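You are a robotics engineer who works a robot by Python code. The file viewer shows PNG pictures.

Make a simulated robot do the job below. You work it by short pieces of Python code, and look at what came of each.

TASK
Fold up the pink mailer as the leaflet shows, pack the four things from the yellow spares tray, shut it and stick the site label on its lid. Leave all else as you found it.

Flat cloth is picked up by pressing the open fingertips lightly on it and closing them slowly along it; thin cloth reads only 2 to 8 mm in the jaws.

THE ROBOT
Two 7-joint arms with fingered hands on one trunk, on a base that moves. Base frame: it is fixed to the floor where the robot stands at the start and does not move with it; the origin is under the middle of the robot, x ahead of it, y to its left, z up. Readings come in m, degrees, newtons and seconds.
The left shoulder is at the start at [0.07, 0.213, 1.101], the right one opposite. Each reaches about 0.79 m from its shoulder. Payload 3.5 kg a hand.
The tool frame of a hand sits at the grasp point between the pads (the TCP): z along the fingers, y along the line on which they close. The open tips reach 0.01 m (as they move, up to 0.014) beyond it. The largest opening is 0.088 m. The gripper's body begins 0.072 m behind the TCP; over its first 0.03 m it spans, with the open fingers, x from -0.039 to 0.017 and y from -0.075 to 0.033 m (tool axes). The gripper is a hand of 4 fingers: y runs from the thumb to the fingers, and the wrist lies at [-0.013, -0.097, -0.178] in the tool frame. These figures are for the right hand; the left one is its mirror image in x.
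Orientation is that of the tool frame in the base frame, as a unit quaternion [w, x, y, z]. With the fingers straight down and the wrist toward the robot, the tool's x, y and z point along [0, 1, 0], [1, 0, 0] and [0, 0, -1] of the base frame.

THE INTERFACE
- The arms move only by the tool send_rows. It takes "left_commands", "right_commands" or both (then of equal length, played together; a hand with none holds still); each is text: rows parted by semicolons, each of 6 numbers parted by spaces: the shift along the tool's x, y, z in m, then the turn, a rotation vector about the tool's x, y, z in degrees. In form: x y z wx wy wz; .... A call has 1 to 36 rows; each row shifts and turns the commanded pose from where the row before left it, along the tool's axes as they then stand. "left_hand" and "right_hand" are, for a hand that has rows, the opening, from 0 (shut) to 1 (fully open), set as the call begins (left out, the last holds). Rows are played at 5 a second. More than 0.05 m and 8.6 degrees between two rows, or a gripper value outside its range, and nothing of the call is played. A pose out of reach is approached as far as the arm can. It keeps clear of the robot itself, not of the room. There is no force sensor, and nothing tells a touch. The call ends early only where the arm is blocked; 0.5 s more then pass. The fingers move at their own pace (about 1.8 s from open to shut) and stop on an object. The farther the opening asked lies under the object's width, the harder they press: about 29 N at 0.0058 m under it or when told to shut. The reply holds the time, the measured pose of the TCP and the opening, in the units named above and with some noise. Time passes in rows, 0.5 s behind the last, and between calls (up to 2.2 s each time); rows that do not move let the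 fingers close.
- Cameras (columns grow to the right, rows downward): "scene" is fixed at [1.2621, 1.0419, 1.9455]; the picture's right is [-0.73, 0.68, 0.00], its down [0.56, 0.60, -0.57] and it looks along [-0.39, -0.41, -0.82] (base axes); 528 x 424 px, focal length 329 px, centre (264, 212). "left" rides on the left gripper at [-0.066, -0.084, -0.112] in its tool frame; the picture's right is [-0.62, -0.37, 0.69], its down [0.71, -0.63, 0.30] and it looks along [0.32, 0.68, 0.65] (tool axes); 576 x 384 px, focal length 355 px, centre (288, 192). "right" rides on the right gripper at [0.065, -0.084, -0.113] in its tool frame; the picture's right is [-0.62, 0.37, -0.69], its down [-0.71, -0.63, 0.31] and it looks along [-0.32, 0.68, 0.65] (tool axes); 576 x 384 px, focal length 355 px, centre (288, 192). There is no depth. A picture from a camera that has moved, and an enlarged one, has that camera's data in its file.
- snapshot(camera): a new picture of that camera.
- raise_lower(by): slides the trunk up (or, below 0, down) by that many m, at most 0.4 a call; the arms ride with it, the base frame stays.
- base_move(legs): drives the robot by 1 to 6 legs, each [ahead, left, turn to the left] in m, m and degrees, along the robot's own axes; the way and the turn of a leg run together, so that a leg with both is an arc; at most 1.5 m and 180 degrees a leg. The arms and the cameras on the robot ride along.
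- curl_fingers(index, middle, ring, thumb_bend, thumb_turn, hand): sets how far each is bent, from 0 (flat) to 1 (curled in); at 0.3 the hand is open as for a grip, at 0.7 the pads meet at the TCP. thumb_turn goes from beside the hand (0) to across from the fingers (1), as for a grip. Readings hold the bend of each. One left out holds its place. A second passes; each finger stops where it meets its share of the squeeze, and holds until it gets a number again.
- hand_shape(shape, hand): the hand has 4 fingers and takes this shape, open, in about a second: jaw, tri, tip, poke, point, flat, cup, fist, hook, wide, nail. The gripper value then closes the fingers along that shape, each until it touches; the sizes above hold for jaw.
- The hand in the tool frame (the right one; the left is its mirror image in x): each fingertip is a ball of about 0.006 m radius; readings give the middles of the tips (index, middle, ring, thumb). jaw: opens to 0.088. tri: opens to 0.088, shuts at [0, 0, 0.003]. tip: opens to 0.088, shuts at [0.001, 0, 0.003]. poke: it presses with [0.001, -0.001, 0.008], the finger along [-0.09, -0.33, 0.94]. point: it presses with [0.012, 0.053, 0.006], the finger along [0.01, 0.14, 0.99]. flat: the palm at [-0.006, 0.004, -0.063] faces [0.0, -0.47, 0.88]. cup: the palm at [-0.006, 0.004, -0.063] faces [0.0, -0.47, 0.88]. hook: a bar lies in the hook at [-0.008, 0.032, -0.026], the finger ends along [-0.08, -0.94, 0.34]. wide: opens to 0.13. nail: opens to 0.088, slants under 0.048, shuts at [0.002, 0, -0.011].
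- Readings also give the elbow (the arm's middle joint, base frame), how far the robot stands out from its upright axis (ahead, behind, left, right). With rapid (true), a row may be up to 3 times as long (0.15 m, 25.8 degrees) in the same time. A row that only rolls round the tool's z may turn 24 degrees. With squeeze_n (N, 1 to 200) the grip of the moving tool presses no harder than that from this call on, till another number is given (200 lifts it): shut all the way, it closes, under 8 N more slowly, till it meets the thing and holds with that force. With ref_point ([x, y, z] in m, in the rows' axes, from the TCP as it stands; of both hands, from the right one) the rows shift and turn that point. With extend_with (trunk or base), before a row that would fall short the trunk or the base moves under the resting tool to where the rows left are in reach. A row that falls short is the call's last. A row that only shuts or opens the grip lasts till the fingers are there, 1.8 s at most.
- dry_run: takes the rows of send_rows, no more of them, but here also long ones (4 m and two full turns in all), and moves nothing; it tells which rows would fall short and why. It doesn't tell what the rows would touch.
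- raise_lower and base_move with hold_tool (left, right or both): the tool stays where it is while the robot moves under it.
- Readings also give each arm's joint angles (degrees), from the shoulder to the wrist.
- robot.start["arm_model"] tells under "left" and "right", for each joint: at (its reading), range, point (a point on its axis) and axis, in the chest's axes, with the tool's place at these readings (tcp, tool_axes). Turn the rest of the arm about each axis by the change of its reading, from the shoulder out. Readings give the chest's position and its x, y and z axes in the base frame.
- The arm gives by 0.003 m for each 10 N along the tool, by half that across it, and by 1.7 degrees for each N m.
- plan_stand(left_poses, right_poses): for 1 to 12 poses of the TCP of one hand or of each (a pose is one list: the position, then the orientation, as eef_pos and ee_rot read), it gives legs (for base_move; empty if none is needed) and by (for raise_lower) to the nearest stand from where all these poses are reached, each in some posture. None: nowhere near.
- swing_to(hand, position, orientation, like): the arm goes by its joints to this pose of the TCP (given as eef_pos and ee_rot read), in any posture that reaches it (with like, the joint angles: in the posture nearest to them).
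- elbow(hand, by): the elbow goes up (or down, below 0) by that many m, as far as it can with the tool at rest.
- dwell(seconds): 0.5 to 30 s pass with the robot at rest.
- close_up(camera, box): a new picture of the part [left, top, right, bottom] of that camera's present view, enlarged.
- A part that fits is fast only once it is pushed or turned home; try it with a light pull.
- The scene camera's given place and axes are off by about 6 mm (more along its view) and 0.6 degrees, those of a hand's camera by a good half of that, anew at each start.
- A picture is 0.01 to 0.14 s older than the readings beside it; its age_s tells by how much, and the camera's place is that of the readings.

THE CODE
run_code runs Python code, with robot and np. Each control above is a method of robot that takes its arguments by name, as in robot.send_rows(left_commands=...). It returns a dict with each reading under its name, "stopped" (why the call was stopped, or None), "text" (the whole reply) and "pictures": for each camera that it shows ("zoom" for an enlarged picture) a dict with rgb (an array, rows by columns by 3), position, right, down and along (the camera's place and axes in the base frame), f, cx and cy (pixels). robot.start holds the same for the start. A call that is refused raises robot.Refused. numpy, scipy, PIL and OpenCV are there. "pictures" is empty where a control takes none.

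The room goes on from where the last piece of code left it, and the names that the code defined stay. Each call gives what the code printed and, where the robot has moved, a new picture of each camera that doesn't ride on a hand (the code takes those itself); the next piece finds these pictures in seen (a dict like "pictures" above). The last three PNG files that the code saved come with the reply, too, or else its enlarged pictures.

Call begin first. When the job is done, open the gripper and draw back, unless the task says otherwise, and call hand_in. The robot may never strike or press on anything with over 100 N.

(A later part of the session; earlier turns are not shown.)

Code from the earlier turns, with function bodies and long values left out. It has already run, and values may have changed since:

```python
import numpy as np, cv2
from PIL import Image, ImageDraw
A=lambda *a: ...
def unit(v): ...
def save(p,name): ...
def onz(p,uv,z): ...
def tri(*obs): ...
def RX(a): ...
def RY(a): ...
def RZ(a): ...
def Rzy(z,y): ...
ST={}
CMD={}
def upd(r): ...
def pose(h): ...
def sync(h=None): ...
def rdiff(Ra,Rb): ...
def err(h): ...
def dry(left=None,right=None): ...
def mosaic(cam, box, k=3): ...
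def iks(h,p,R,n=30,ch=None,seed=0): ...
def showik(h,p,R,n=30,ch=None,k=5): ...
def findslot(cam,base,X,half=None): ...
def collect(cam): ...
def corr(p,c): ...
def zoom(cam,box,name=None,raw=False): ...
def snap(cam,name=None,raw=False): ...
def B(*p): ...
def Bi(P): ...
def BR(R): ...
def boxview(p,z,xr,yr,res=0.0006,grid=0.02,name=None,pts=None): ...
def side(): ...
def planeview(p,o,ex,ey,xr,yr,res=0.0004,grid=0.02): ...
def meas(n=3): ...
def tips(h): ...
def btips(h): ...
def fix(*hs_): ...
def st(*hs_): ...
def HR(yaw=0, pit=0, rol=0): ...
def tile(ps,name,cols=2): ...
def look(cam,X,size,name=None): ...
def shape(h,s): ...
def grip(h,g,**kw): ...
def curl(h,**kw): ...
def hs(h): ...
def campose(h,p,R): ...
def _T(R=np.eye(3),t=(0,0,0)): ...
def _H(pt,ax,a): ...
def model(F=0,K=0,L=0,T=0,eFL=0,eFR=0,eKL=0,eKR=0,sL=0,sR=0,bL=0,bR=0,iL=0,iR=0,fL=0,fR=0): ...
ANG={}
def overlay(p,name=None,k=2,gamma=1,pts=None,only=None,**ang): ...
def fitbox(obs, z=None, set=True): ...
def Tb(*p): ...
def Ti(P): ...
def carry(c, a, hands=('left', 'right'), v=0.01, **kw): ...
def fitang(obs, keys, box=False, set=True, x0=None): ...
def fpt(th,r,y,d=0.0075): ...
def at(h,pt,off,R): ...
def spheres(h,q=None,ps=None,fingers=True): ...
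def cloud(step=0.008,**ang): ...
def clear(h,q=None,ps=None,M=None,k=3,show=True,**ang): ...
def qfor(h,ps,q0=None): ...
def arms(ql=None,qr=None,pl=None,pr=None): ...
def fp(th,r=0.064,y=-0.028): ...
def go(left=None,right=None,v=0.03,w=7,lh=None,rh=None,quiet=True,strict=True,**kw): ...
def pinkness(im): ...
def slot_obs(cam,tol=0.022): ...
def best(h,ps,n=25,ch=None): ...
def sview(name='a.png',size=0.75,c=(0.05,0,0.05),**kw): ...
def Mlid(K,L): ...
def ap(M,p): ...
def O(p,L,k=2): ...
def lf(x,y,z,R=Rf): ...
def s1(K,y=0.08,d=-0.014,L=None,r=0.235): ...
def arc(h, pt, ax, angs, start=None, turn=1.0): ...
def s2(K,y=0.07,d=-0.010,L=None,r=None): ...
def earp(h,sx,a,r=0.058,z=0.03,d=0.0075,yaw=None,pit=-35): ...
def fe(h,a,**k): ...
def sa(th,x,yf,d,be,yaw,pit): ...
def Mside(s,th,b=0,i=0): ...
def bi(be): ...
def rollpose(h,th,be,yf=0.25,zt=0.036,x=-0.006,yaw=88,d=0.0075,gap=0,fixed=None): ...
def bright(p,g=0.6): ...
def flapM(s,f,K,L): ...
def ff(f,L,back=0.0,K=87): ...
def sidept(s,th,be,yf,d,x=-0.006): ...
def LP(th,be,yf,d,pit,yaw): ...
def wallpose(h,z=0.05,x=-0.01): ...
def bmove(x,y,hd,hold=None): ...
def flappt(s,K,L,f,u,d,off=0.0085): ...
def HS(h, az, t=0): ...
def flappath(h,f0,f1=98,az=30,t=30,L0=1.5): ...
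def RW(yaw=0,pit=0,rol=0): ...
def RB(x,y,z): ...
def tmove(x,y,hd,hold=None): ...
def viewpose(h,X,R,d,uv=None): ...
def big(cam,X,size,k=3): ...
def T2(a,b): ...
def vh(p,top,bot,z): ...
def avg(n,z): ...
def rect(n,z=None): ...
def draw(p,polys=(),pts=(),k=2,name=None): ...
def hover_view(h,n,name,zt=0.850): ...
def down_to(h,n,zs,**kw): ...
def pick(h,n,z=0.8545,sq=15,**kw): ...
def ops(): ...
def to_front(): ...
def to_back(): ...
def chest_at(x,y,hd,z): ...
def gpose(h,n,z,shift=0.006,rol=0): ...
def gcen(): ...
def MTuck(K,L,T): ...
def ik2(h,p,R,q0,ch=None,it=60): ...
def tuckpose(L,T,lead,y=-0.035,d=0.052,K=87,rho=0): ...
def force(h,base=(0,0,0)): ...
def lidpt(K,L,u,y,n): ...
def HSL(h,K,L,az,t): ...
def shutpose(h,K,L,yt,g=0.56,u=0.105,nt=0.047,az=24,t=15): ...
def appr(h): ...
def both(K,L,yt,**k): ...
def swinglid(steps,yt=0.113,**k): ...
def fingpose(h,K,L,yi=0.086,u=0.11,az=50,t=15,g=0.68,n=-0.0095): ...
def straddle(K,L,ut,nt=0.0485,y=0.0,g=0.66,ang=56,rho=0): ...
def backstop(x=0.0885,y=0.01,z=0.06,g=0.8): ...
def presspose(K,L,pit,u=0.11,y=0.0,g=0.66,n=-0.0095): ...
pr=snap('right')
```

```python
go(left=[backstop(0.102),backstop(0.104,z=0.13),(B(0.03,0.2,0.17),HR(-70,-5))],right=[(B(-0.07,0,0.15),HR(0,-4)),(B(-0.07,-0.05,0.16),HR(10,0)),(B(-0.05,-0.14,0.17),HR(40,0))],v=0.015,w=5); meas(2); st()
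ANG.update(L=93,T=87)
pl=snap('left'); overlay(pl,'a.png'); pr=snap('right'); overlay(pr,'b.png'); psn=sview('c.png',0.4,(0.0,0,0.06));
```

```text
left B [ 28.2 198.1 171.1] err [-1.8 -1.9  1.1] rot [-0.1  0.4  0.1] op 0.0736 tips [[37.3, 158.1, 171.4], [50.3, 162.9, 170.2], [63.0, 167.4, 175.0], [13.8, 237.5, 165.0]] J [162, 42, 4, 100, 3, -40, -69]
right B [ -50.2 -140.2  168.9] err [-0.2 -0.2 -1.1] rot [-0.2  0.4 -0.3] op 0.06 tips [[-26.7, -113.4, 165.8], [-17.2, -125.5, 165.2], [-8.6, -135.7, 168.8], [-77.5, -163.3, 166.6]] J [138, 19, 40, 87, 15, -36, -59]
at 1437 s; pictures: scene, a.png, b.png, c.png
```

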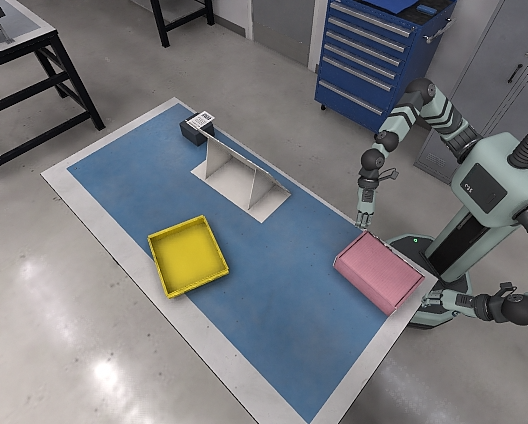

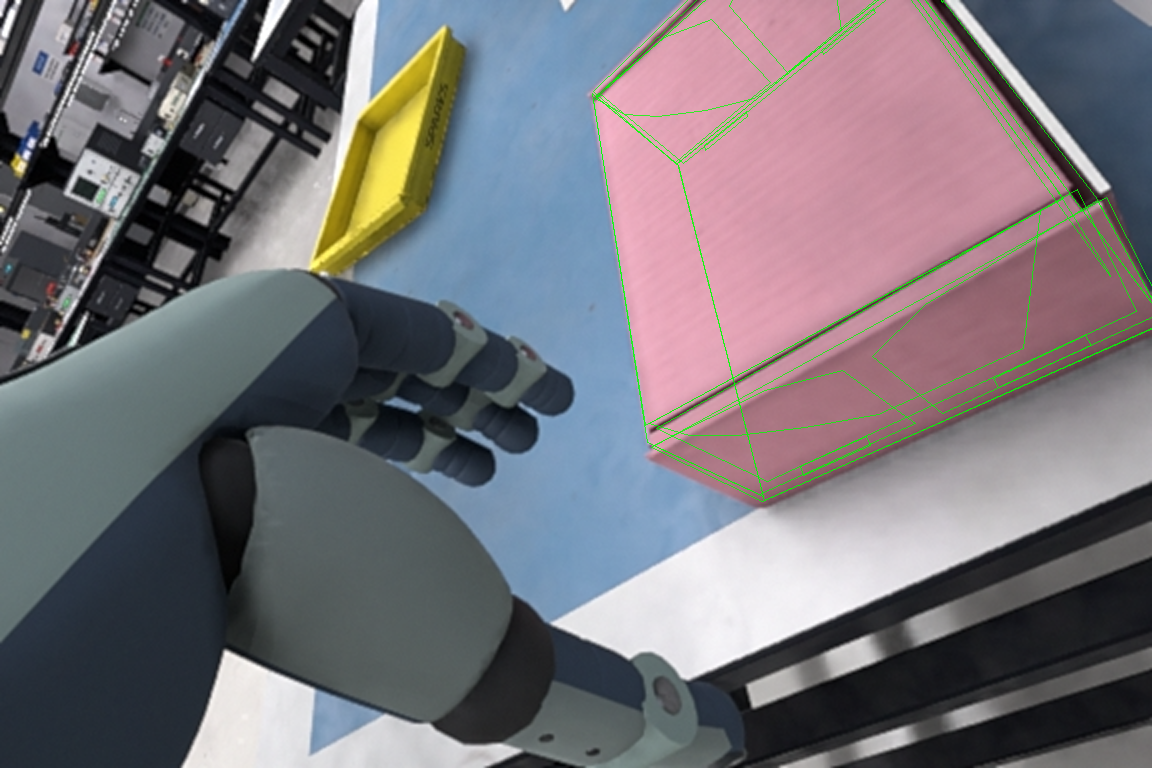

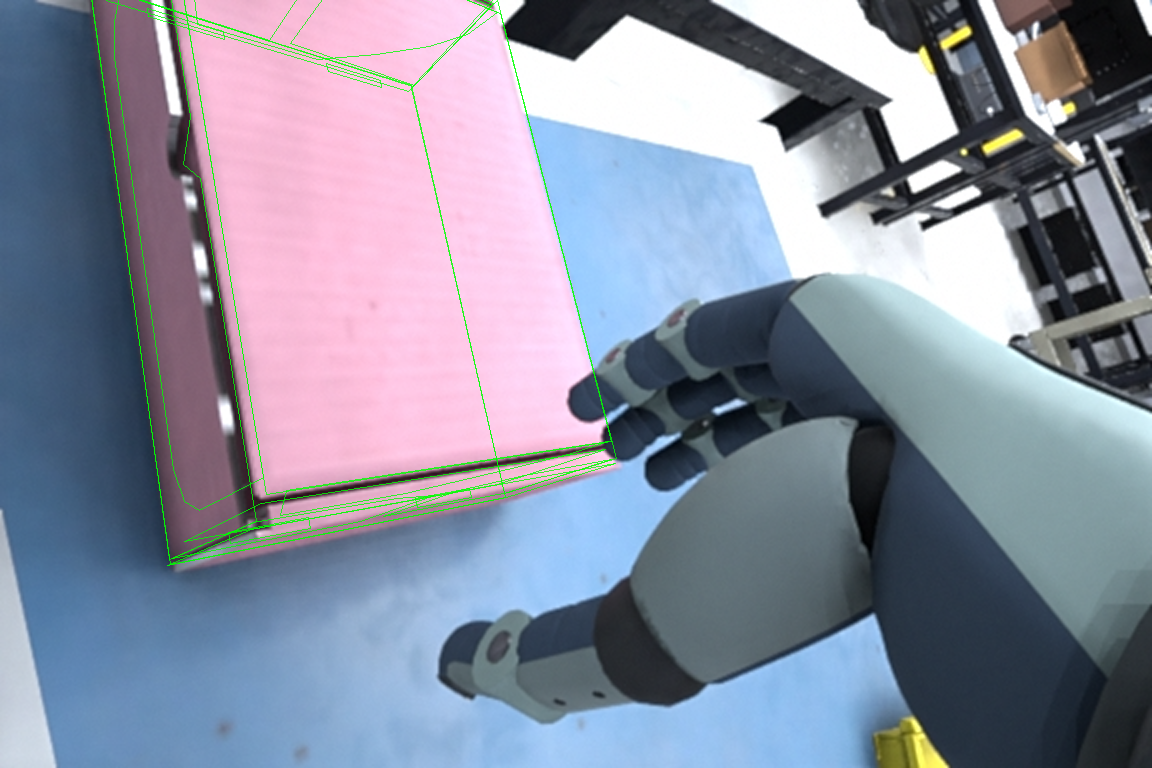

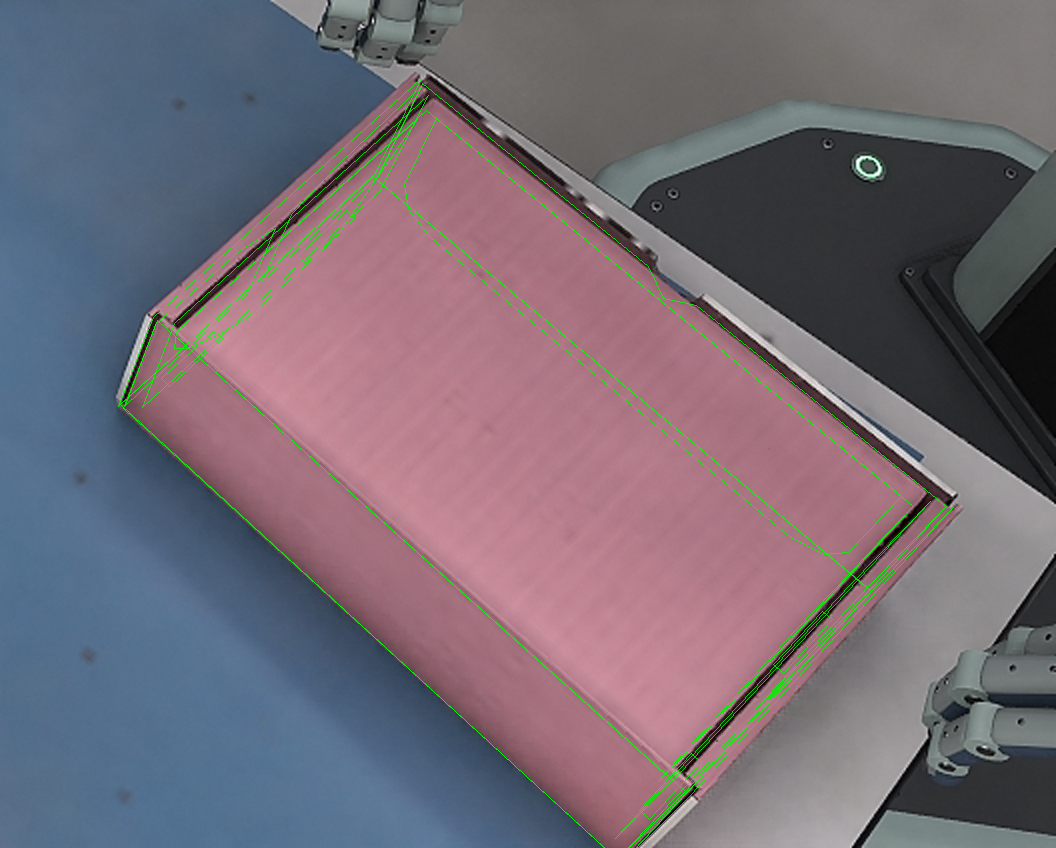

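```python
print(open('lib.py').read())
st()
```

```text
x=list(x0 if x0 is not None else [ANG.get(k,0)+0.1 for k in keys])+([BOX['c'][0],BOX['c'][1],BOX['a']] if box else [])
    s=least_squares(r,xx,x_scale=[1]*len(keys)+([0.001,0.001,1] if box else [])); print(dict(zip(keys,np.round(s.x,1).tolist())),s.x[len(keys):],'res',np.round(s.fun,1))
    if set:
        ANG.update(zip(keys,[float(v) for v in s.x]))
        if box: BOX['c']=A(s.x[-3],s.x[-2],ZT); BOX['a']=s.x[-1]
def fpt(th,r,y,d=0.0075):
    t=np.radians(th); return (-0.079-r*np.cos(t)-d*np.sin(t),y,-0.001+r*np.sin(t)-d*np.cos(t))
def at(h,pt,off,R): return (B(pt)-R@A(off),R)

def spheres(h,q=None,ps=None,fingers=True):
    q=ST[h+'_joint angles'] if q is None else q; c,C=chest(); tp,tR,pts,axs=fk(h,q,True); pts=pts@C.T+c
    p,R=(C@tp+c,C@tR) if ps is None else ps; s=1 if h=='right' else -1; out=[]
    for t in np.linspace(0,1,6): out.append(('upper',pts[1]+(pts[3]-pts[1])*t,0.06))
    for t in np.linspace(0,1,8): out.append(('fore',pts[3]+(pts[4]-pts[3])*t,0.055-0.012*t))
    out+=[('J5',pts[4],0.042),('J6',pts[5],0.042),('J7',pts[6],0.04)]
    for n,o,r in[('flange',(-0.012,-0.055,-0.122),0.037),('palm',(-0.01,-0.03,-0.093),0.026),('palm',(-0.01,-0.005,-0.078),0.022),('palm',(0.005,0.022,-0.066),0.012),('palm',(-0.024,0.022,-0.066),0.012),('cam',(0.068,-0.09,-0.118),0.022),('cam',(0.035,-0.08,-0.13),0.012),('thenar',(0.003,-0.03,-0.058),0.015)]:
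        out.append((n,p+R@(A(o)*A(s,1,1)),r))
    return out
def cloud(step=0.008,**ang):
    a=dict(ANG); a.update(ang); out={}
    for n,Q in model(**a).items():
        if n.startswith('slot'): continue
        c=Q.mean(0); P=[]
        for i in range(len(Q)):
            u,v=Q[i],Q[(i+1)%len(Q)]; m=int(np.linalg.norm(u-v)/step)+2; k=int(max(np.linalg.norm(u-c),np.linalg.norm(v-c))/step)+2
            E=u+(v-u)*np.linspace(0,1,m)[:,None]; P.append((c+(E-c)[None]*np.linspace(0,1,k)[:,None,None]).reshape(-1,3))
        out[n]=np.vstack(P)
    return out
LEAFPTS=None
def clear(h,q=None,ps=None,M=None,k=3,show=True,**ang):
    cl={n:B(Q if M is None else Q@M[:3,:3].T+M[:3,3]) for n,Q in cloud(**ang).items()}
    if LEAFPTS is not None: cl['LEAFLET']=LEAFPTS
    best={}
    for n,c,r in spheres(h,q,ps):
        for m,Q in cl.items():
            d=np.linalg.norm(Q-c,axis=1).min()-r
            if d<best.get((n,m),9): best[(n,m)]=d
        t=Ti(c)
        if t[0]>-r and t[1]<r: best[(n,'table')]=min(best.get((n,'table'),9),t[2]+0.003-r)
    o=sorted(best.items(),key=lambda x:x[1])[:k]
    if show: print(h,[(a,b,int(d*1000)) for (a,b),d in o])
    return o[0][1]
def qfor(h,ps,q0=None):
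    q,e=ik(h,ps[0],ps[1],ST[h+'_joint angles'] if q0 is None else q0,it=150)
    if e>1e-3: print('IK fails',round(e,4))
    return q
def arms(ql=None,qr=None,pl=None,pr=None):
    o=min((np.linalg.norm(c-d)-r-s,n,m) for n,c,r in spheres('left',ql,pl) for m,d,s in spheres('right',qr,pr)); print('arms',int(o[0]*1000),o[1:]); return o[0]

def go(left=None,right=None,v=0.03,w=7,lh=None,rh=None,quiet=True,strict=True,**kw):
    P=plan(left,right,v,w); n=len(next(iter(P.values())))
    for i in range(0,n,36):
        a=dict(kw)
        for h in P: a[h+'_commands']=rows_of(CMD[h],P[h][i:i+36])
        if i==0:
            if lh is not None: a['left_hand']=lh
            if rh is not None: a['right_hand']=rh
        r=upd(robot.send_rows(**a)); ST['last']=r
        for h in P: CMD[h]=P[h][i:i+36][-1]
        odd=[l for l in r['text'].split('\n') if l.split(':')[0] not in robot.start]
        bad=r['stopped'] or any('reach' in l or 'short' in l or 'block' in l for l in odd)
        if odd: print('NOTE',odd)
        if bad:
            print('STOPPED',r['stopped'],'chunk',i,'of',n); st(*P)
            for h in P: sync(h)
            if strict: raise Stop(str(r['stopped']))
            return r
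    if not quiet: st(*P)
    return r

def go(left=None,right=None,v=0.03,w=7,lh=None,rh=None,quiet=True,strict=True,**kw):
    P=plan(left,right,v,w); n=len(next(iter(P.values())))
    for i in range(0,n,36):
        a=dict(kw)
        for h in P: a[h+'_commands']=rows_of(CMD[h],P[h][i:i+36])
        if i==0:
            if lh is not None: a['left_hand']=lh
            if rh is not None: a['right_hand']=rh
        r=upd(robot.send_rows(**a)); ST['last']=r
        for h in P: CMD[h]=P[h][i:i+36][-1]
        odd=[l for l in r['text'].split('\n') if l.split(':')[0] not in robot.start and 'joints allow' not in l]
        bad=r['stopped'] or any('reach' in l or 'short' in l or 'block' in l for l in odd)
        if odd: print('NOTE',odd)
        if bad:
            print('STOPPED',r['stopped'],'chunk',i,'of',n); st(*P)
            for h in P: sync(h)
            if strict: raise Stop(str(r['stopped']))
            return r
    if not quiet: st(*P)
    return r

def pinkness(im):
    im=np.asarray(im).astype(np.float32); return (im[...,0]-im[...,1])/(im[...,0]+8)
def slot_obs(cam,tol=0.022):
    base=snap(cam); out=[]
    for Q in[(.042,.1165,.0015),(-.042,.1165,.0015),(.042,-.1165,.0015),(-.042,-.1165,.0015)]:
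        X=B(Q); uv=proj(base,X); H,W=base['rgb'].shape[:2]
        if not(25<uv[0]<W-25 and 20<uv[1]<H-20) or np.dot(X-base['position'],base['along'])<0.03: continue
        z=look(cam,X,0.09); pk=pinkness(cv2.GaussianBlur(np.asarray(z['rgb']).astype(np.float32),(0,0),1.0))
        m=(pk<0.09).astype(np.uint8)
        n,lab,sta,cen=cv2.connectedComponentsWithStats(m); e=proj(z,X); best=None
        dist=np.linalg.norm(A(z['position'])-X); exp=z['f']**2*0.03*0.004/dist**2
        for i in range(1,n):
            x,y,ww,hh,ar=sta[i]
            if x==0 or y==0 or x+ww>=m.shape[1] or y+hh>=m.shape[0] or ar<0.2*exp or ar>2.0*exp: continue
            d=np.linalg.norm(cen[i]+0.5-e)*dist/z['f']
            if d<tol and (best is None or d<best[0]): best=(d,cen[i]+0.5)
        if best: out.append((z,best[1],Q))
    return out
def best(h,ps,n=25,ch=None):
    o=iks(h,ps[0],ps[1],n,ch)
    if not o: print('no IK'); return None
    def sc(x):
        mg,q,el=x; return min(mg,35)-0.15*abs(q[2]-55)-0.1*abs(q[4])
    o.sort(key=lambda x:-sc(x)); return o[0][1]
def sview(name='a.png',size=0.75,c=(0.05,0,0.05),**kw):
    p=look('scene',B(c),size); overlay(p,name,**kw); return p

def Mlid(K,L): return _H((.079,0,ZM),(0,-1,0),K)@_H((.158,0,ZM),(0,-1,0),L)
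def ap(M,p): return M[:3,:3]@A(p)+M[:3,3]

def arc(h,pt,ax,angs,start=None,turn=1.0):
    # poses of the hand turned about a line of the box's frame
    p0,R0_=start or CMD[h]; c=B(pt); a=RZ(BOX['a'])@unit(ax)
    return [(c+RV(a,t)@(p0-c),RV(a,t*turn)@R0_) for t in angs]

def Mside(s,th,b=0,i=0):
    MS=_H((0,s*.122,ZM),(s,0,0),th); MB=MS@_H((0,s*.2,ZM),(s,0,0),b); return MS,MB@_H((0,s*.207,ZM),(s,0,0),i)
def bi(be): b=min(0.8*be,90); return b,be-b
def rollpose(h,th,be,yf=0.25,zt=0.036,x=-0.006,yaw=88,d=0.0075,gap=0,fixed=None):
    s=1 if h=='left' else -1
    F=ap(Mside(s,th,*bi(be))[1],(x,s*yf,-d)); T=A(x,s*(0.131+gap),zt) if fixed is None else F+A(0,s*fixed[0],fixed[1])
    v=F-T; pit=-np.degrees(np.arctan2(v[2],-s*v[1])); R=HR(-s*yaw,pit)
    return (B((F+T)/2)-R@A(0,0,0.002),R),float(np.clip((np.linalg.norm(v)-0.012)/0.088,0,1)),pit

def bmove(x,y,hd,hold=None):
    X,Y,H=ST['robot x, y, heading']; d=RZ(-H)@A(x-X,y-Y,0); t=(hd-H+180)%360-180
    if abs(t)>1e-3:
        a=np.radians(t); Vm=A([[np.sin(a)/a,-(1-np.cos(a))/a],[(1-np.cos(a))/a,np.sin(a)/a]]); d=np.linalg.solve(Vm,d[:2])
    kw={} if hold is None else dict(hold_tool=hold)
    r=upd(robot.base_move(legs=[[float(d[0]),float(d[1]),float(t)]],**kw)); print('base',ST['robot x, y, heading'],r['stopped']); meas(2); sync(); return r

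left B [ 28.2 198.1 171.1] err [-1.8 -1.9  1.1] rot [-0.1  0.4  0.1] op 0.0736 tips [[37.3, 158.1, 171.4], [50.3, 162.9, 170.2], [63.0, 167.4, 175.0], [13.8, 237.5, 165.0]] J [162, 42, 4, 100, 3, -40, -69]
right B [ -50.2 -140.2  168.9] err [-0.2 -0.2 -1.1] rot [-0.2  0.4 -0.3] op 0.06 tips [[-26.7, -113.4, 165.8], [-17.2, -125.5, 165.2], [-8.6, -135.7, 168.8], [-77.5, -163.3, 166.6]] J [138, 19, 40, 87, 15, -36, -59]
at 1437 s; pictures: none, as the robot has not moved
```

```python
import os
p=snap('scene'); Image.fromarray(np.asarray(p['rgb']).astype(np.uint8)).resize((1056,848),Image.LANCZOS).save('a.png')
q=look('scene',A(0.67,-0.08,0.93),0.35,'b.png'); print(os.listdir('pics')[:40], len(os.listdir('pics')))
print({k:ST[k] for k in ST if k not in('last',)})
```

```text
['1115_zoom.png', '1451_scene.json', '1541_left.json', '106_zoom.png', '001_scene.png', '122_zoom.png', '624_zoom.json', '458_zoom.json', '681_zoom.json', '558_scene.png', '438_right.json', '1355_scene.json', '007_left.json', '374_scene.json', '1510_right.png', '705_zoom.png', '176_zoom.json', '1451_scene.png', '1906_zoom.png', '196_zoom.json', '050_zoom.json', '1540_right.png', '842_zoom.json', '162_left.png', '1166_left.png', '696_zoom.json', '1790_zoom.json', '577_scene.json', '403_right.json', '794_right.json', '954_left.png', '937_scene.json', '567_left.json', '1140_scene.png', '664_left.png', '411_zoom.json', '1208_zoom.json', '1963_zoom.png', '872_scene.png', '953_zoom.png'] 2158
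{'stopped': None, 'time_s': 1437.2, 'left_eef_pos': array([0.6835, 1.1462, 1.0131]), 'left_ee_rot': [0.043014735070574774, 0.9853375359189805, 0.16505654154987998, 0.004001370704239514], 'left_opening': 0.0736, 'left_shape': 'jaw', 'left_bend': [0.38, 0.38, 0.38, 0.36, 0.98], 'left_fingertips': array([[-0.0052,  0.0405,  0.0032],
       [ 0.0087,  0.0404,  0.0043],
       [ 0.0221,  0.041 , -0.0005],
       [ 0.0001, -0.0423,  0.0025]]), 'left_joint angles': [162.5, 41.6, 3.6, 100.2, 3.3, -40.0, -69.4], 'left_elbow': [0.4096, 1.385, 1.281], 'right_eef_pos': array([0.5987, 0.8095, 1.0109]), 'right_ee_rot': [-0.00199983002167193, 0.43396311470280907, 0.9009234247632042, -0.002999745032507896], 'right_opening': 0.06, 'right_shape': 'jaw', 'right_bend': [0.44, 0.44, 0.44, 0.42, 0.99], 'right_fingertips': array([[ 0.0057,  0.0352,  0.0029],
       [-0.0097,  0.0348,  0.0035],
       [-0.023 ,  0.0349, -0.0001],
       [-0.0003, -0.0357,  0.0026]]), 'right_joint angles': [138.0, 19.3, 40.0, 86.8, 15.0, -36.3, -59.4], 'right_elbow': [0.2492, 0.6943, 1.2741], 'trunk travel left (down, up)': [-0.641, 0.199], 'robot x, y, heading': [0.1011, 1.0737, -22.1], 'stands out': [0.612, 0.265, 0.478, 0.367], 'chest position': [0.1069, 1.0689, 1.0777], 'chest axes': [[0.9268, -0.3754, -0.0031], [0.3754, 0.9269, -0.0009], [0.0032, -0.0004, 1.0]], 'arm_model': {'left': {'at': [159.03, 23.29, -83.53, 83.32, -73.35, -31.23, -19.58], 'range': [[-66.0, 170.0], [-23.0, 147.0], [-147.0, 147.0], [2.0, 144.0], [-84.0, 84.0], [-115.0, 115.0], [-172.0, 172.0]], 'point': [[0.0678, 0.1442, 0.0005], [0.0678, 0.2117, 0.0005], [0.0968, 0.2466, 0.0766], [0.1633, 0.3545, 0.2422], [0.1736, 0.5739, 0.201], [0.2391, 0.5865, 0.173], [0.2724, 0.5865, 0.1292]], 'axis': [[0.0, -1.0, -0.0011], [-0.9345, -0.0004, 0.356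], [-0.327, -0.3944, -0.8588], [-0.9444, 0.1031, 0.3122], [0.3288, 0.2855, 0.9002], [0.267, -0.9424, 0.2014], [-0.6042, -0.0009, 0.7968]], 'slides': [False, False, False, False, False, False, False], 'tcp': [0.3365, 0.5741, -0.0045], 'tool_axes': [[0.0, 1.0, 0.0012], [1.0, 0.0, 0.003], [0.003, 0.0012, -1.0]]}, 'right': {'at': [169.79, -9.92, -38.67, 112.71, -37.41, -25.05, -4.97], 'range': [[-66.0, 170.0], [-23.0, 147.0], [-147.0, 147.0], [2.0, 144.0], [-84.0, 84.0], [-115.0, 115.0], [-172.0, 172.0]], 'point': [[0.0678, -0.1466, 0.0001], [0.0678, -0.2141, 0.0001], [0.0831, -0.1989, 0.0859], [0.1416, -0.1814, 0.2854], [0.3012, -0.3241, 0.2215], [0.3651, -0.3267, 0.1877], [0.3983, -0.3267, 0.1439]], 'axis': [[0.0, -1.0, -0.0011], [0.9845, 0.0002, -0.1754], [0.1727, 0.1713, 0.97], [0.5916, 0.7693, -0.2412], [-0.4634, 0.0796, -0.8826], [-0.0691, -0.9962, -0.0536], [0.6042, 0.001, -0.7969]], 'slides': [False, False, False, False, False, False, False], 'tcp': [0.4625, -0.3139, 0.0102], 'tool_axes': [[0.0, 1.0, 0.0012], [1.0, 0.0, 0.003], [0.003, 0.0012, -1.0]]}}, "left joints allow a turn about the tool's z of": [180.0, -300.0], "right joints allow a turn about the tool's z of": [100.0, -80.0], 'right hand out of reach, approached as far as the arm can': 'row 1', 'left hand out of reach, approached as far as the arm can': 'row 1 (row 1: joint 1, 5 at its end (1 is at the shoulder); short by 0.012 m and 1.0 degrees)', 'cut short': 'leg 1'}
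at 1437 s; pictures: a.png, b.png
```

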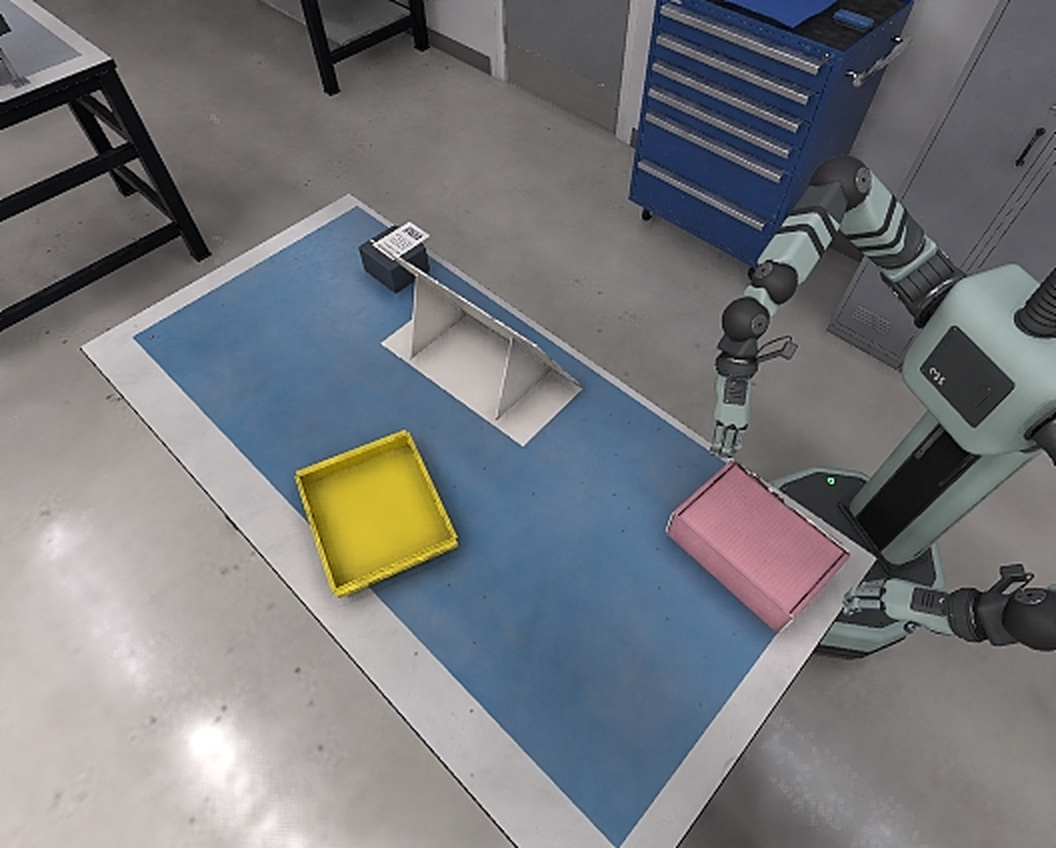

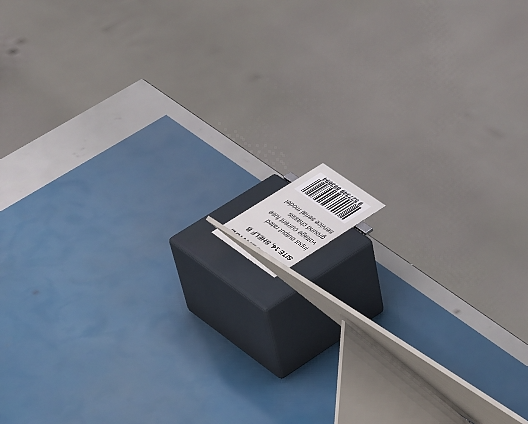

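```python
upd(robot.raise_lower(by=0.17)); meas(2); sync()
print(ST['chest position'], Ti(A(*ST['robot x, y, heading'][:2],0)))
for h,s_ in(('left',1),('right',-1)):
    ps=(RB(0.5,0.2*s_,1.2),RW(-20*s_,0)); print(h,pose(h)[0],ps[0],rdiff(pose(h)[1],ps[1])); q,e,m=ik2(h,ps[0],ps[1],ST[h+'_joint angles']); print(np.round(q),e,m)
dry(left=[(RB(0.5,0.2,1.2),RW(-20,0))],right=[(RB(0.5,-0.2,1.2),RW(20,0))])
```

```text
[0.1074, 1.0684, 1.2475] [-0.3885 -0.0123 -0.842 ]
left [0.6837 1.1469 1.1826] [0.6396 1.0709 1.2   ] 29.29359740510371
[146.  49.  56. 112.  58. -12. -44.] 2.519127892421158e-16 23.834695329171353
right [0.5984 0.8097 1.1809] [0.4891 0.7003 1.2   ] 40.662983997026174
[145.  48.  58. 112.  58. -11. -43.] 3.7050376677829425e-16 24.846928808682975
every row is in reach
left fingertips at the last pose, as now bent (base frame): [[0.667, 1.04, 1.196], [0.676, 1.05, 1.196], [0.685, 1.06, 1.2], [0.608, 1.099, 1.197]]
right fingertips at the last pose, as now bent (base frame): [[0.524, 0.704, 1.196], [0.524, 0.689, 1.195], [0.523, 0.676, 1.199], [0.453, 0.701, 1.196]]
at 1441 s; pictures: scene
```

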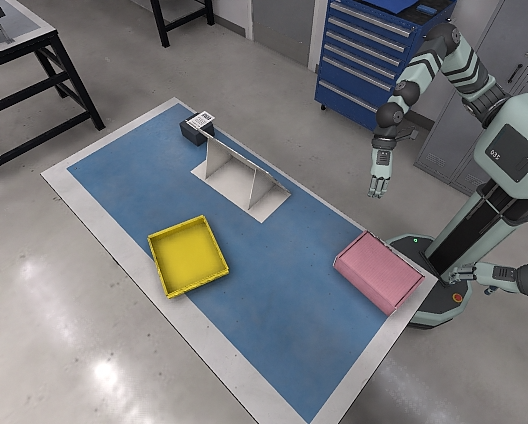

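```python
go(left=[(RB(0.5,0.2,1.2),RW(-20,0))],right=[(RB(0.5,-0.2,1.2),RW(20,0))])
tmove(-0.45,-0.15,0)
tmove(-0.45,-0.80,0)
l=snap('left'); r=snap('right'); tile([l,r],'a.png'); print(ST['robot x, y, heading'],ST['stands out'])
```

```text
base [0.0492, 0.9314, 4.0] None
base [0.0929, 0.2746, 3.9] None
[0.093, 0.2745, 3.9] [0.559, 0.265, 0.404, 0.455]
at 1452 s; pictures: scene, a.png
```

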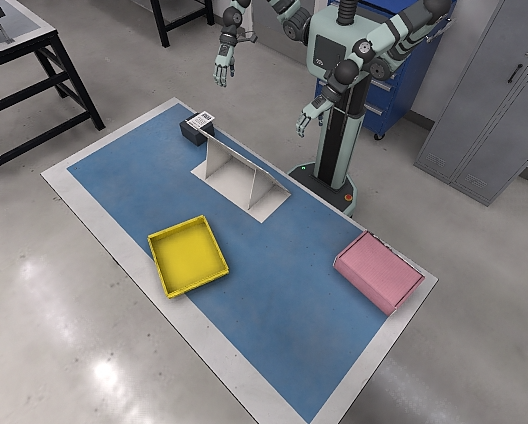

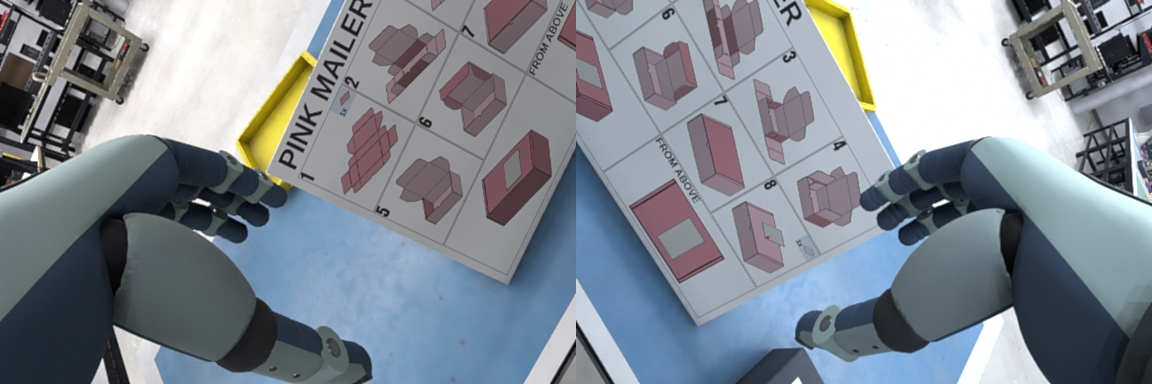

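```python
m=mosaic('right',[0,120,260,330],k=5)
im=np.asarray(m['rgb'])
# leaflet plane
p0=A(0.606,0.486,0.845); p1=A(0.757,0.505,1.109); ex=unit(A(0.845,0.096,0)-A(0.792,0.509,0)); ey=unit(p0-p1); ey=unit(ey-ex*(ey@ex))
v=planeview(m,p1,ex,ey,(0.17,0.45),(0.08,0.33),res=0.00025,grid=0)
Image.fromarray(v).save('a.png')
z=zoom('left',[440,110,576,240],'b.png')
```

```text
at 1452 s; pictures: a.png, b.png
```

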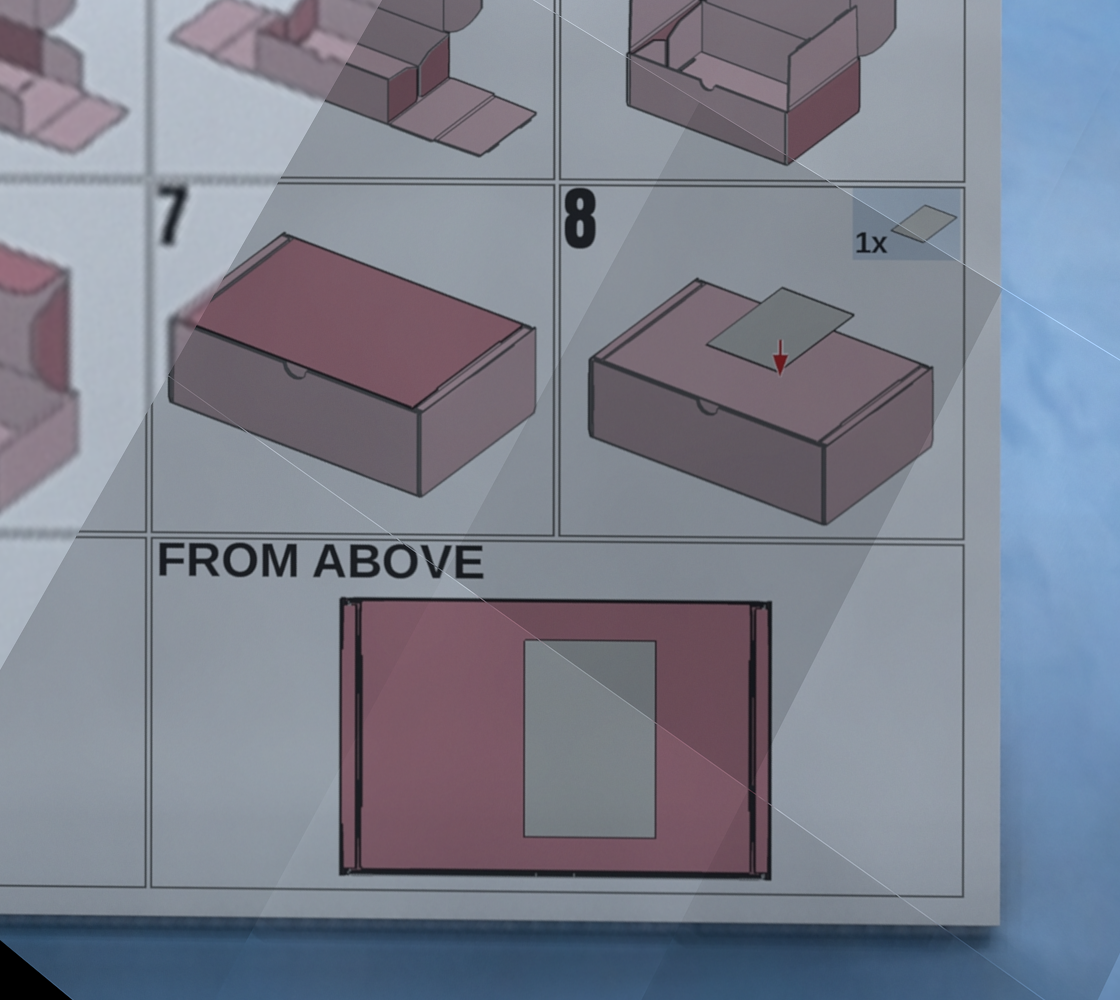

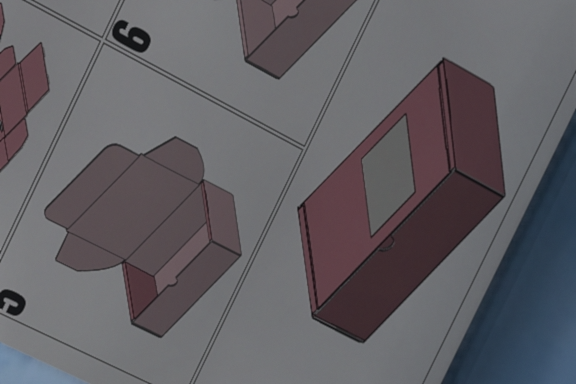

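```python
tmove(-0.45,-1.18,0)
l=snap('left'); r=snap('right'); tile([l,r],'a.png'); print(ST['robot x, y, heading'],Ti(A(0.67,-0.08,0.93)))
```

```text
base [0.1132, -0.0886, 3.7] None
[0.1132, -0.0886, 3.7] [ 0.1048 -1.2003  0.088 ]
at 1456 s; pictures: scene, a.png
```

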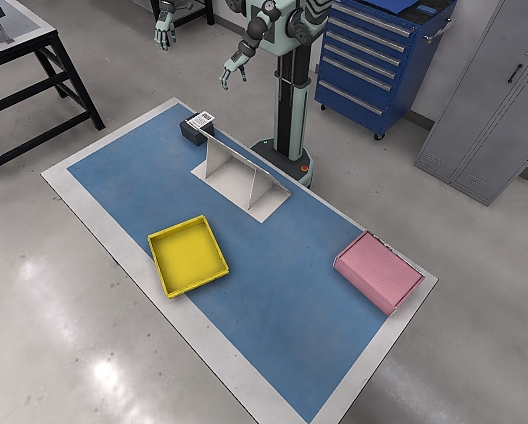

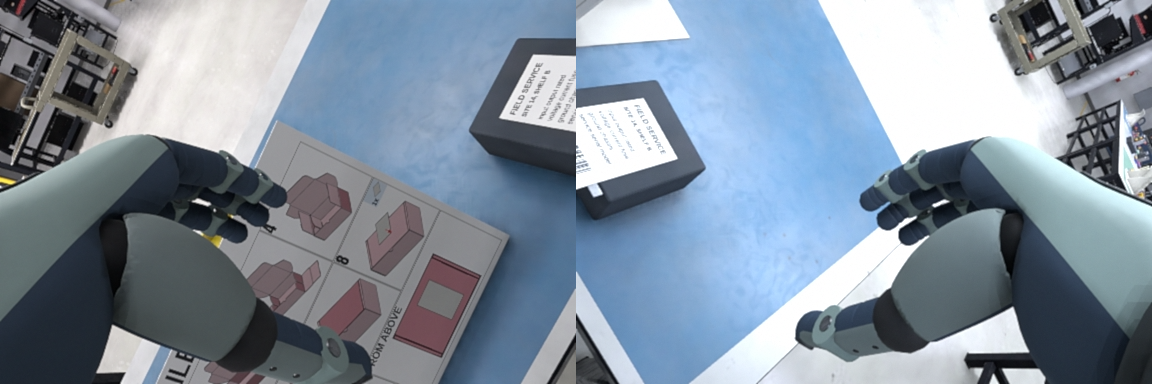

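```python
p=snap('scene')
for uv in[(323,109),(379,138),(410,168),(484,205)]: print(uv,onz(p,uv,0),Ti(onz(p,uv,0)))
X=A(0.67,-0.08,0.95)
for h,s_ in(('left',1),('right',-1)):
    for yaw,pit in((-20*s_,0),(-10*s_,-20),(0,-30)):
        for d in(0.25,0.3):
            ps=viewpose(h,X,RW(yaw,pit),d); q,e,m=ik2(h,ps[0],ps[1],ST[h+'_joint angles']); print(h,yaw,pit,d,ps[0],np.round(q),round(e,4),round(m))
import dis
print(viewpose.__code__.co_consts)
```

```text
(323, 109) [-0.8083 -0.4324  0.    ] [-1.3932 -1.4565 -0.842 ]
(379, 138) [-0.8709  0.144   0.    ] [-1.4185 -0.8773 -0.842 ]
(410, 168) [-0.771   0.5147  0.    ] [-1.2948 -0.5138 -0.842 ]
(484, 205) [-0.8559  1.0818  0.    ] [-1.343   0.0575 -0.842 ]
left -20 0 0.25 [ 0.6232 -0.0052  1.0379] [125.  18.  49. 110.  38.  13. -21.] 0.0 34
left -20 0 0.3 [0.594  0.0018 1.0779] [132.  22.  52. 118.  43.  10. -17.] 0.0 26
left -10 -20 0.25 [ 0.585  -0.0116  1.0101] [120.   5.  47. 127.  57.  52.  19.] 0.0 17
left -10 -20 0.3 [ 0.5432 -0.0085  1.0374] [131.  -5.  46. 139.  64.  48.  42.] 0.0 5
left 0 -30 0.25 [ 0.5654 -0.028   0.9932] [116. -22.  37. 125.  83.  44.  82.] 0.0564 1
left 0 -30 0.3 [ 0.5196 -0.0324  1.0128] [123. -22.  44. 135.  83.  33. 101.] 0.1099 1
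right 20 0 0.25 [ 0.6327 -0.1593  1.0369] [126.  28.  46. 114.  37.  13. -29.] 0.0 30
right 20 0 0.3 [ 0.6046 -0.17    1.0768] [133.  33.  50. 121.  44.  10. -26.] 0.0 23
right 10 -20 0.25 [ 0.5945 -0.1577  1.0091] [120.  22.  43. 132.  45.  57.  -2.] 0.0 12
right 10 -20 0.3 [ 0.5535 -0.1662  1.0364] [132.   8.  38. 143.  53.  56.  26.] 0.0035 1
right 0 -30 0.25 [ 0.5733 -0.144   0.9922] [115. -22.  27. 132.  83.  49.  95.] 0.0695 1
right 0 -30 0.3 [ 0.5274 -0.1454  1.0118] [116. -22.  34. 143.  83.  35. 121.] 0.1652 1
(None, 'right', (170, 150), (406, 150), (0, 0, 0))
at 1456 s; pictures: none, as the robot has not moved
```

```python
tmove(-0.58,-1.20,0)
X=A(0.66,-0.08,0.94)
pl=viewpose('left',X,RW(-15,-5),0.28); pr=viewpose('right',X,RW(15,-5),0.28)
ql=qfor('left',pl); qr=qfor('right',pr); clear('left',ql,pl); arms(ql,qr,pl,pr); print(pl[0],pr[0])
go(left=[((pl[0][0],pl[0][1],1.2),pl[1]),pl],right=[((pr[0][0],pr[0][1],1.2),pr[1]),pr]); meas(2)
L1=big('left',X,0.22); R1=big('right',X,0.22)
save(L1,'a.png'); save(R1,'b.png'); print(np.asarray(L1['rgb']).shape)
```

```text
base [-0.0138, -0.1256, 3.6] None
left [('palm', 'LEAFLET', 186), ('thenar', 'LEAFLET', 227), ('thenar', 'table', 245)]
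arms 35 ('cam', 'cam')
[ 0.5799 -0.0049  1.0442] [ 0.5896 -0.1635  1.0431]
(897, 906, 3)
at 1463 s; pictures: scene, a.png, b.png
```

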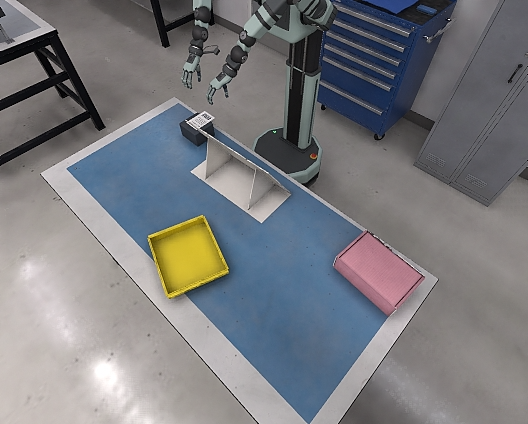

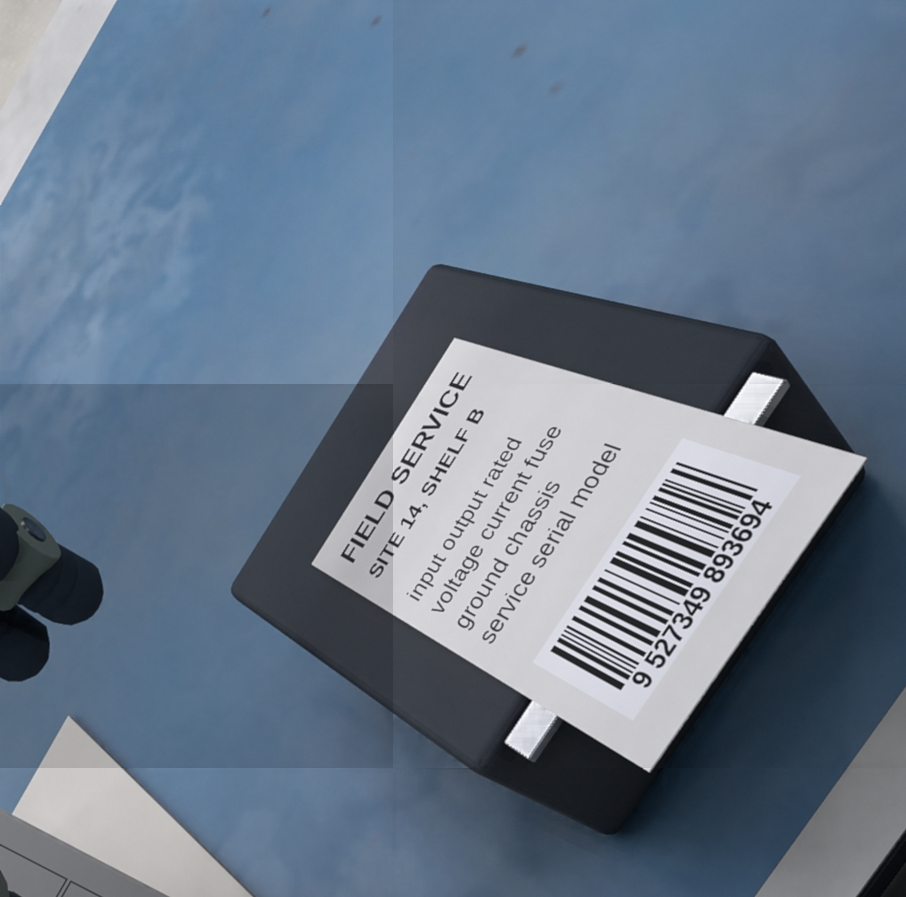

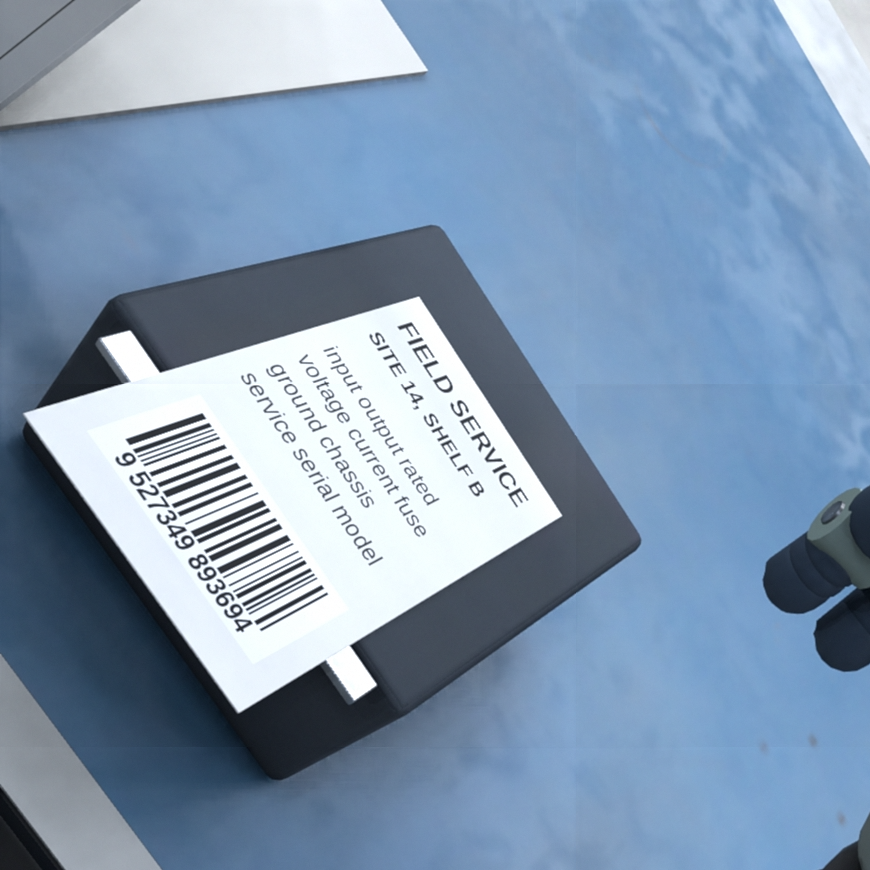

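```python
obs={'fl':((312,565),(419,297)),'fr':((455,338),(562,516)),'nr':((867,457),(238,713)),'nl':((651,773),(23,414)),
'barL_n':((528,757),(98,338)),'barL_f':((505,741),(130,331)),'barR_n':((784,378),(354,699)),'barR_f':((756,373),(376,685)),
'blk_fl':((231,592),(438,226)),'blk_fr':((436,264),(641,540)),'blk_nr':((768,334),(403,712)),'blk_nl':((478,770),(113,297)),'bot_nl':((610,834),(23,432)),'bot_nr':((865,470),(277,779))}
LP_={}
for k,(a,b) in obs.items():
    X,e=tri((L1,a),(R1,b)); LP_[k]=X; print(k,X,e)
print([np.linalg.norm(LP_[a]-LP_[b]) for a,b in(('fl','fr'),('nl','nr'),('fl','nl'),('fr','nr'))])
d=(LP_['fl']+LP_['fr']-LP_['nl']-LP_['nr'])/2; print('heading',np.degrees(np.arctan2(d[1],d[0])),'slope',np.degrees(np.arctan2(d[2],np.hypot(d[0],d[1]))))
S1=look('scene',A(0.67,-0.08,0.93),0.35); 
im=draw(S1,polys=[A([LP_[k] for k in('fl','fr','nr','nl')])],pts=list(LP_.values()),name='a.png')
```

```text
fl [ 0.6993 -0.0349  0.9172] [0.0011, 0.0011]
fr [ 0.7048 -0.1104  0.9173] [0.001, 0.001]
nr [ 0.5912 -0.1178  0.9183] [0.0006, 0.0006]
nl [ 0.5855 -0.0428  0.9186] [0.0008, 0.0008]
barL_n [ 0.6082 -0.0299  0.919 ] [0.0005, 0.0005]
barL_f [ 0.6157 -0.0295  0.9184] [0.0008, 0.0008]
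barR_n [ 0.6157 -0.1274  0.9186] [0.0007, 0.0007]
barR_f [ 0.6229 -0.1271  0.9173] [0.001, 0.001]
blk_fl [ 0.7244 -0.0127  0.914 ] [0.0012, 0.0012]
blk_fr [ 0.7287 -0.1284  0.9179] [0.0012, 0.0012]
blk_nr [ 0.626  -0.1361  0.917 ] [0.0005, 0.0005]
blk_nl [ 0.6175 -0.0202  0.9169] [0.0007, 0.0007]
bot_nl [ 0.6186 -0.0203  0.8438] [0.0005, 0.0005]
bot_nr [ 0.6261 -0.1363  0.8455] [0.001, 0.001]
[np.float64(0.07562986299454671), np.float64(0.07516037339360286), np.float64(0.11407223612767185), np.float64(0.11388475958363602)]
heading 3.8512871462919738 slope -0.6177805965345281
at 1463 s; pictures: a.png
```

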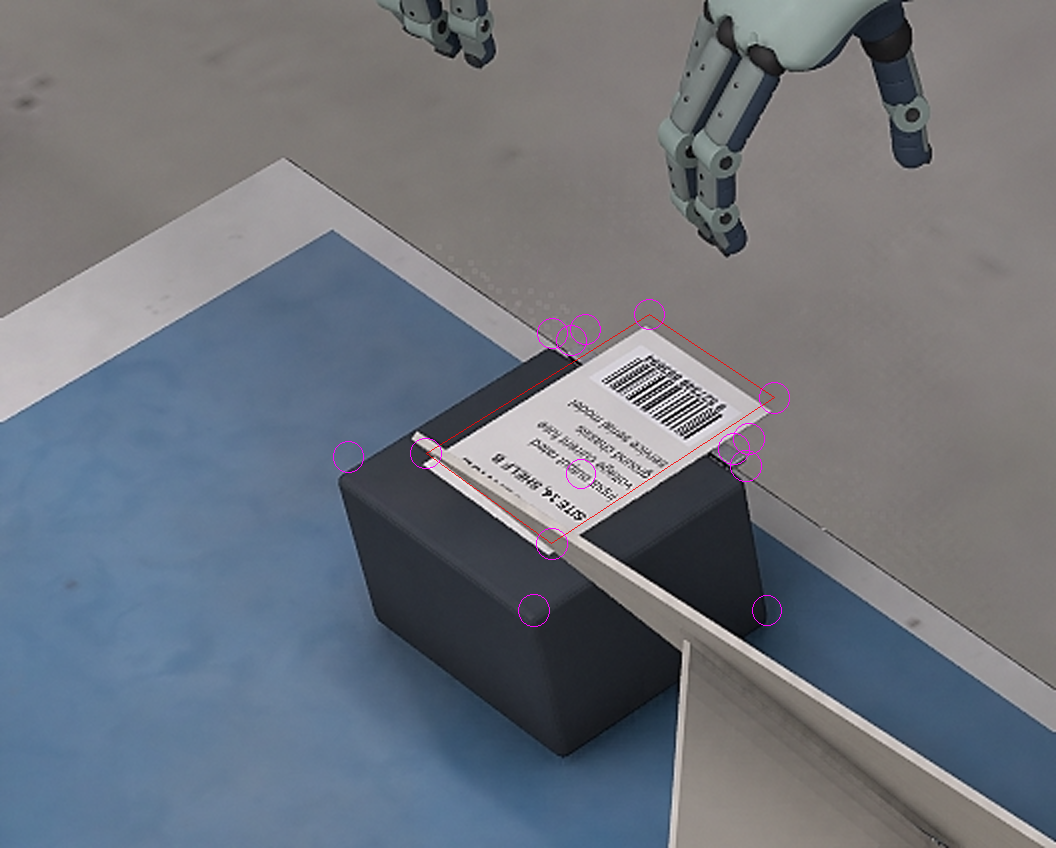

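```python
LAB=dict(n=(LP_['nl']+LP_['nr'])/2,a=3.85)
def Lw(*p): return LAB['n']+A(*p)@RZ(LAB['a']).T
def Li(P): return (A(P)-LAB['n'])@RZ(LAB['a'])
def RH(hd,tilt,thumb='up',rol=0):
    z=A(1,0,0); y=A(0,0,-1) if thumb=='up' else A(0,0,1)
    return RZ(hd)@RY(tilt)@RX(rol)@Rzy(z,y)
X0,Y0,H0=ST['robot x, y, heading']
for th in('up','down'):
  for (bx,by,cz) in((-0.62,0.05,1.25),(-0.62,0.15,1.1),(-0.62,0.05,1.1),(-0.62,0.0,1.0),(-0.55,0.1,1.1),(-0.55,0.0,1.1),(-0.62,0.25,1.1)):
    b=Lw(bx,by,0); ch=chest_at(b[0],b[1],3.85,cz)
    out=[]
    for tilt in(0,25):
        o=iks('right',Lw(0.005,0,0.002*tilt),RH(3.85,tilt,th),14,ch)
        out.append((int(o[0][0]),np.round(o[0][1]).astype(int).tolist()) if o else None)
    print(th,bx,by,cz,out)
```

```text
up -0.62 0.05 1.25 [None, None]
up -0.62 0.15 1.1 [None, None]
up -0.62 0.05 1.1 [None, None]
up -0.62 0.0 1.0 [None, None]
up -0.55 0.1 1.1 [None, None]
up -0.55 0.0 1.1 [None, None]
up -0.62 0.25 1.1 [None, None]
down -0.62 0.05 1.25 [None, None]
down -0.62 0.15 1.1 [None, None]
down -0.62 0.05 1.1 [None, None]
down -0.62 0.0 1.0 [None, None]
down -0.55 0.1 1.1 [None, None]
down -0.55 0.0 1.1 [None, None]
down -0.62 0.25 1.1 [None, None]
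at 1463 s; pictures: none, as the robot has not moved
```

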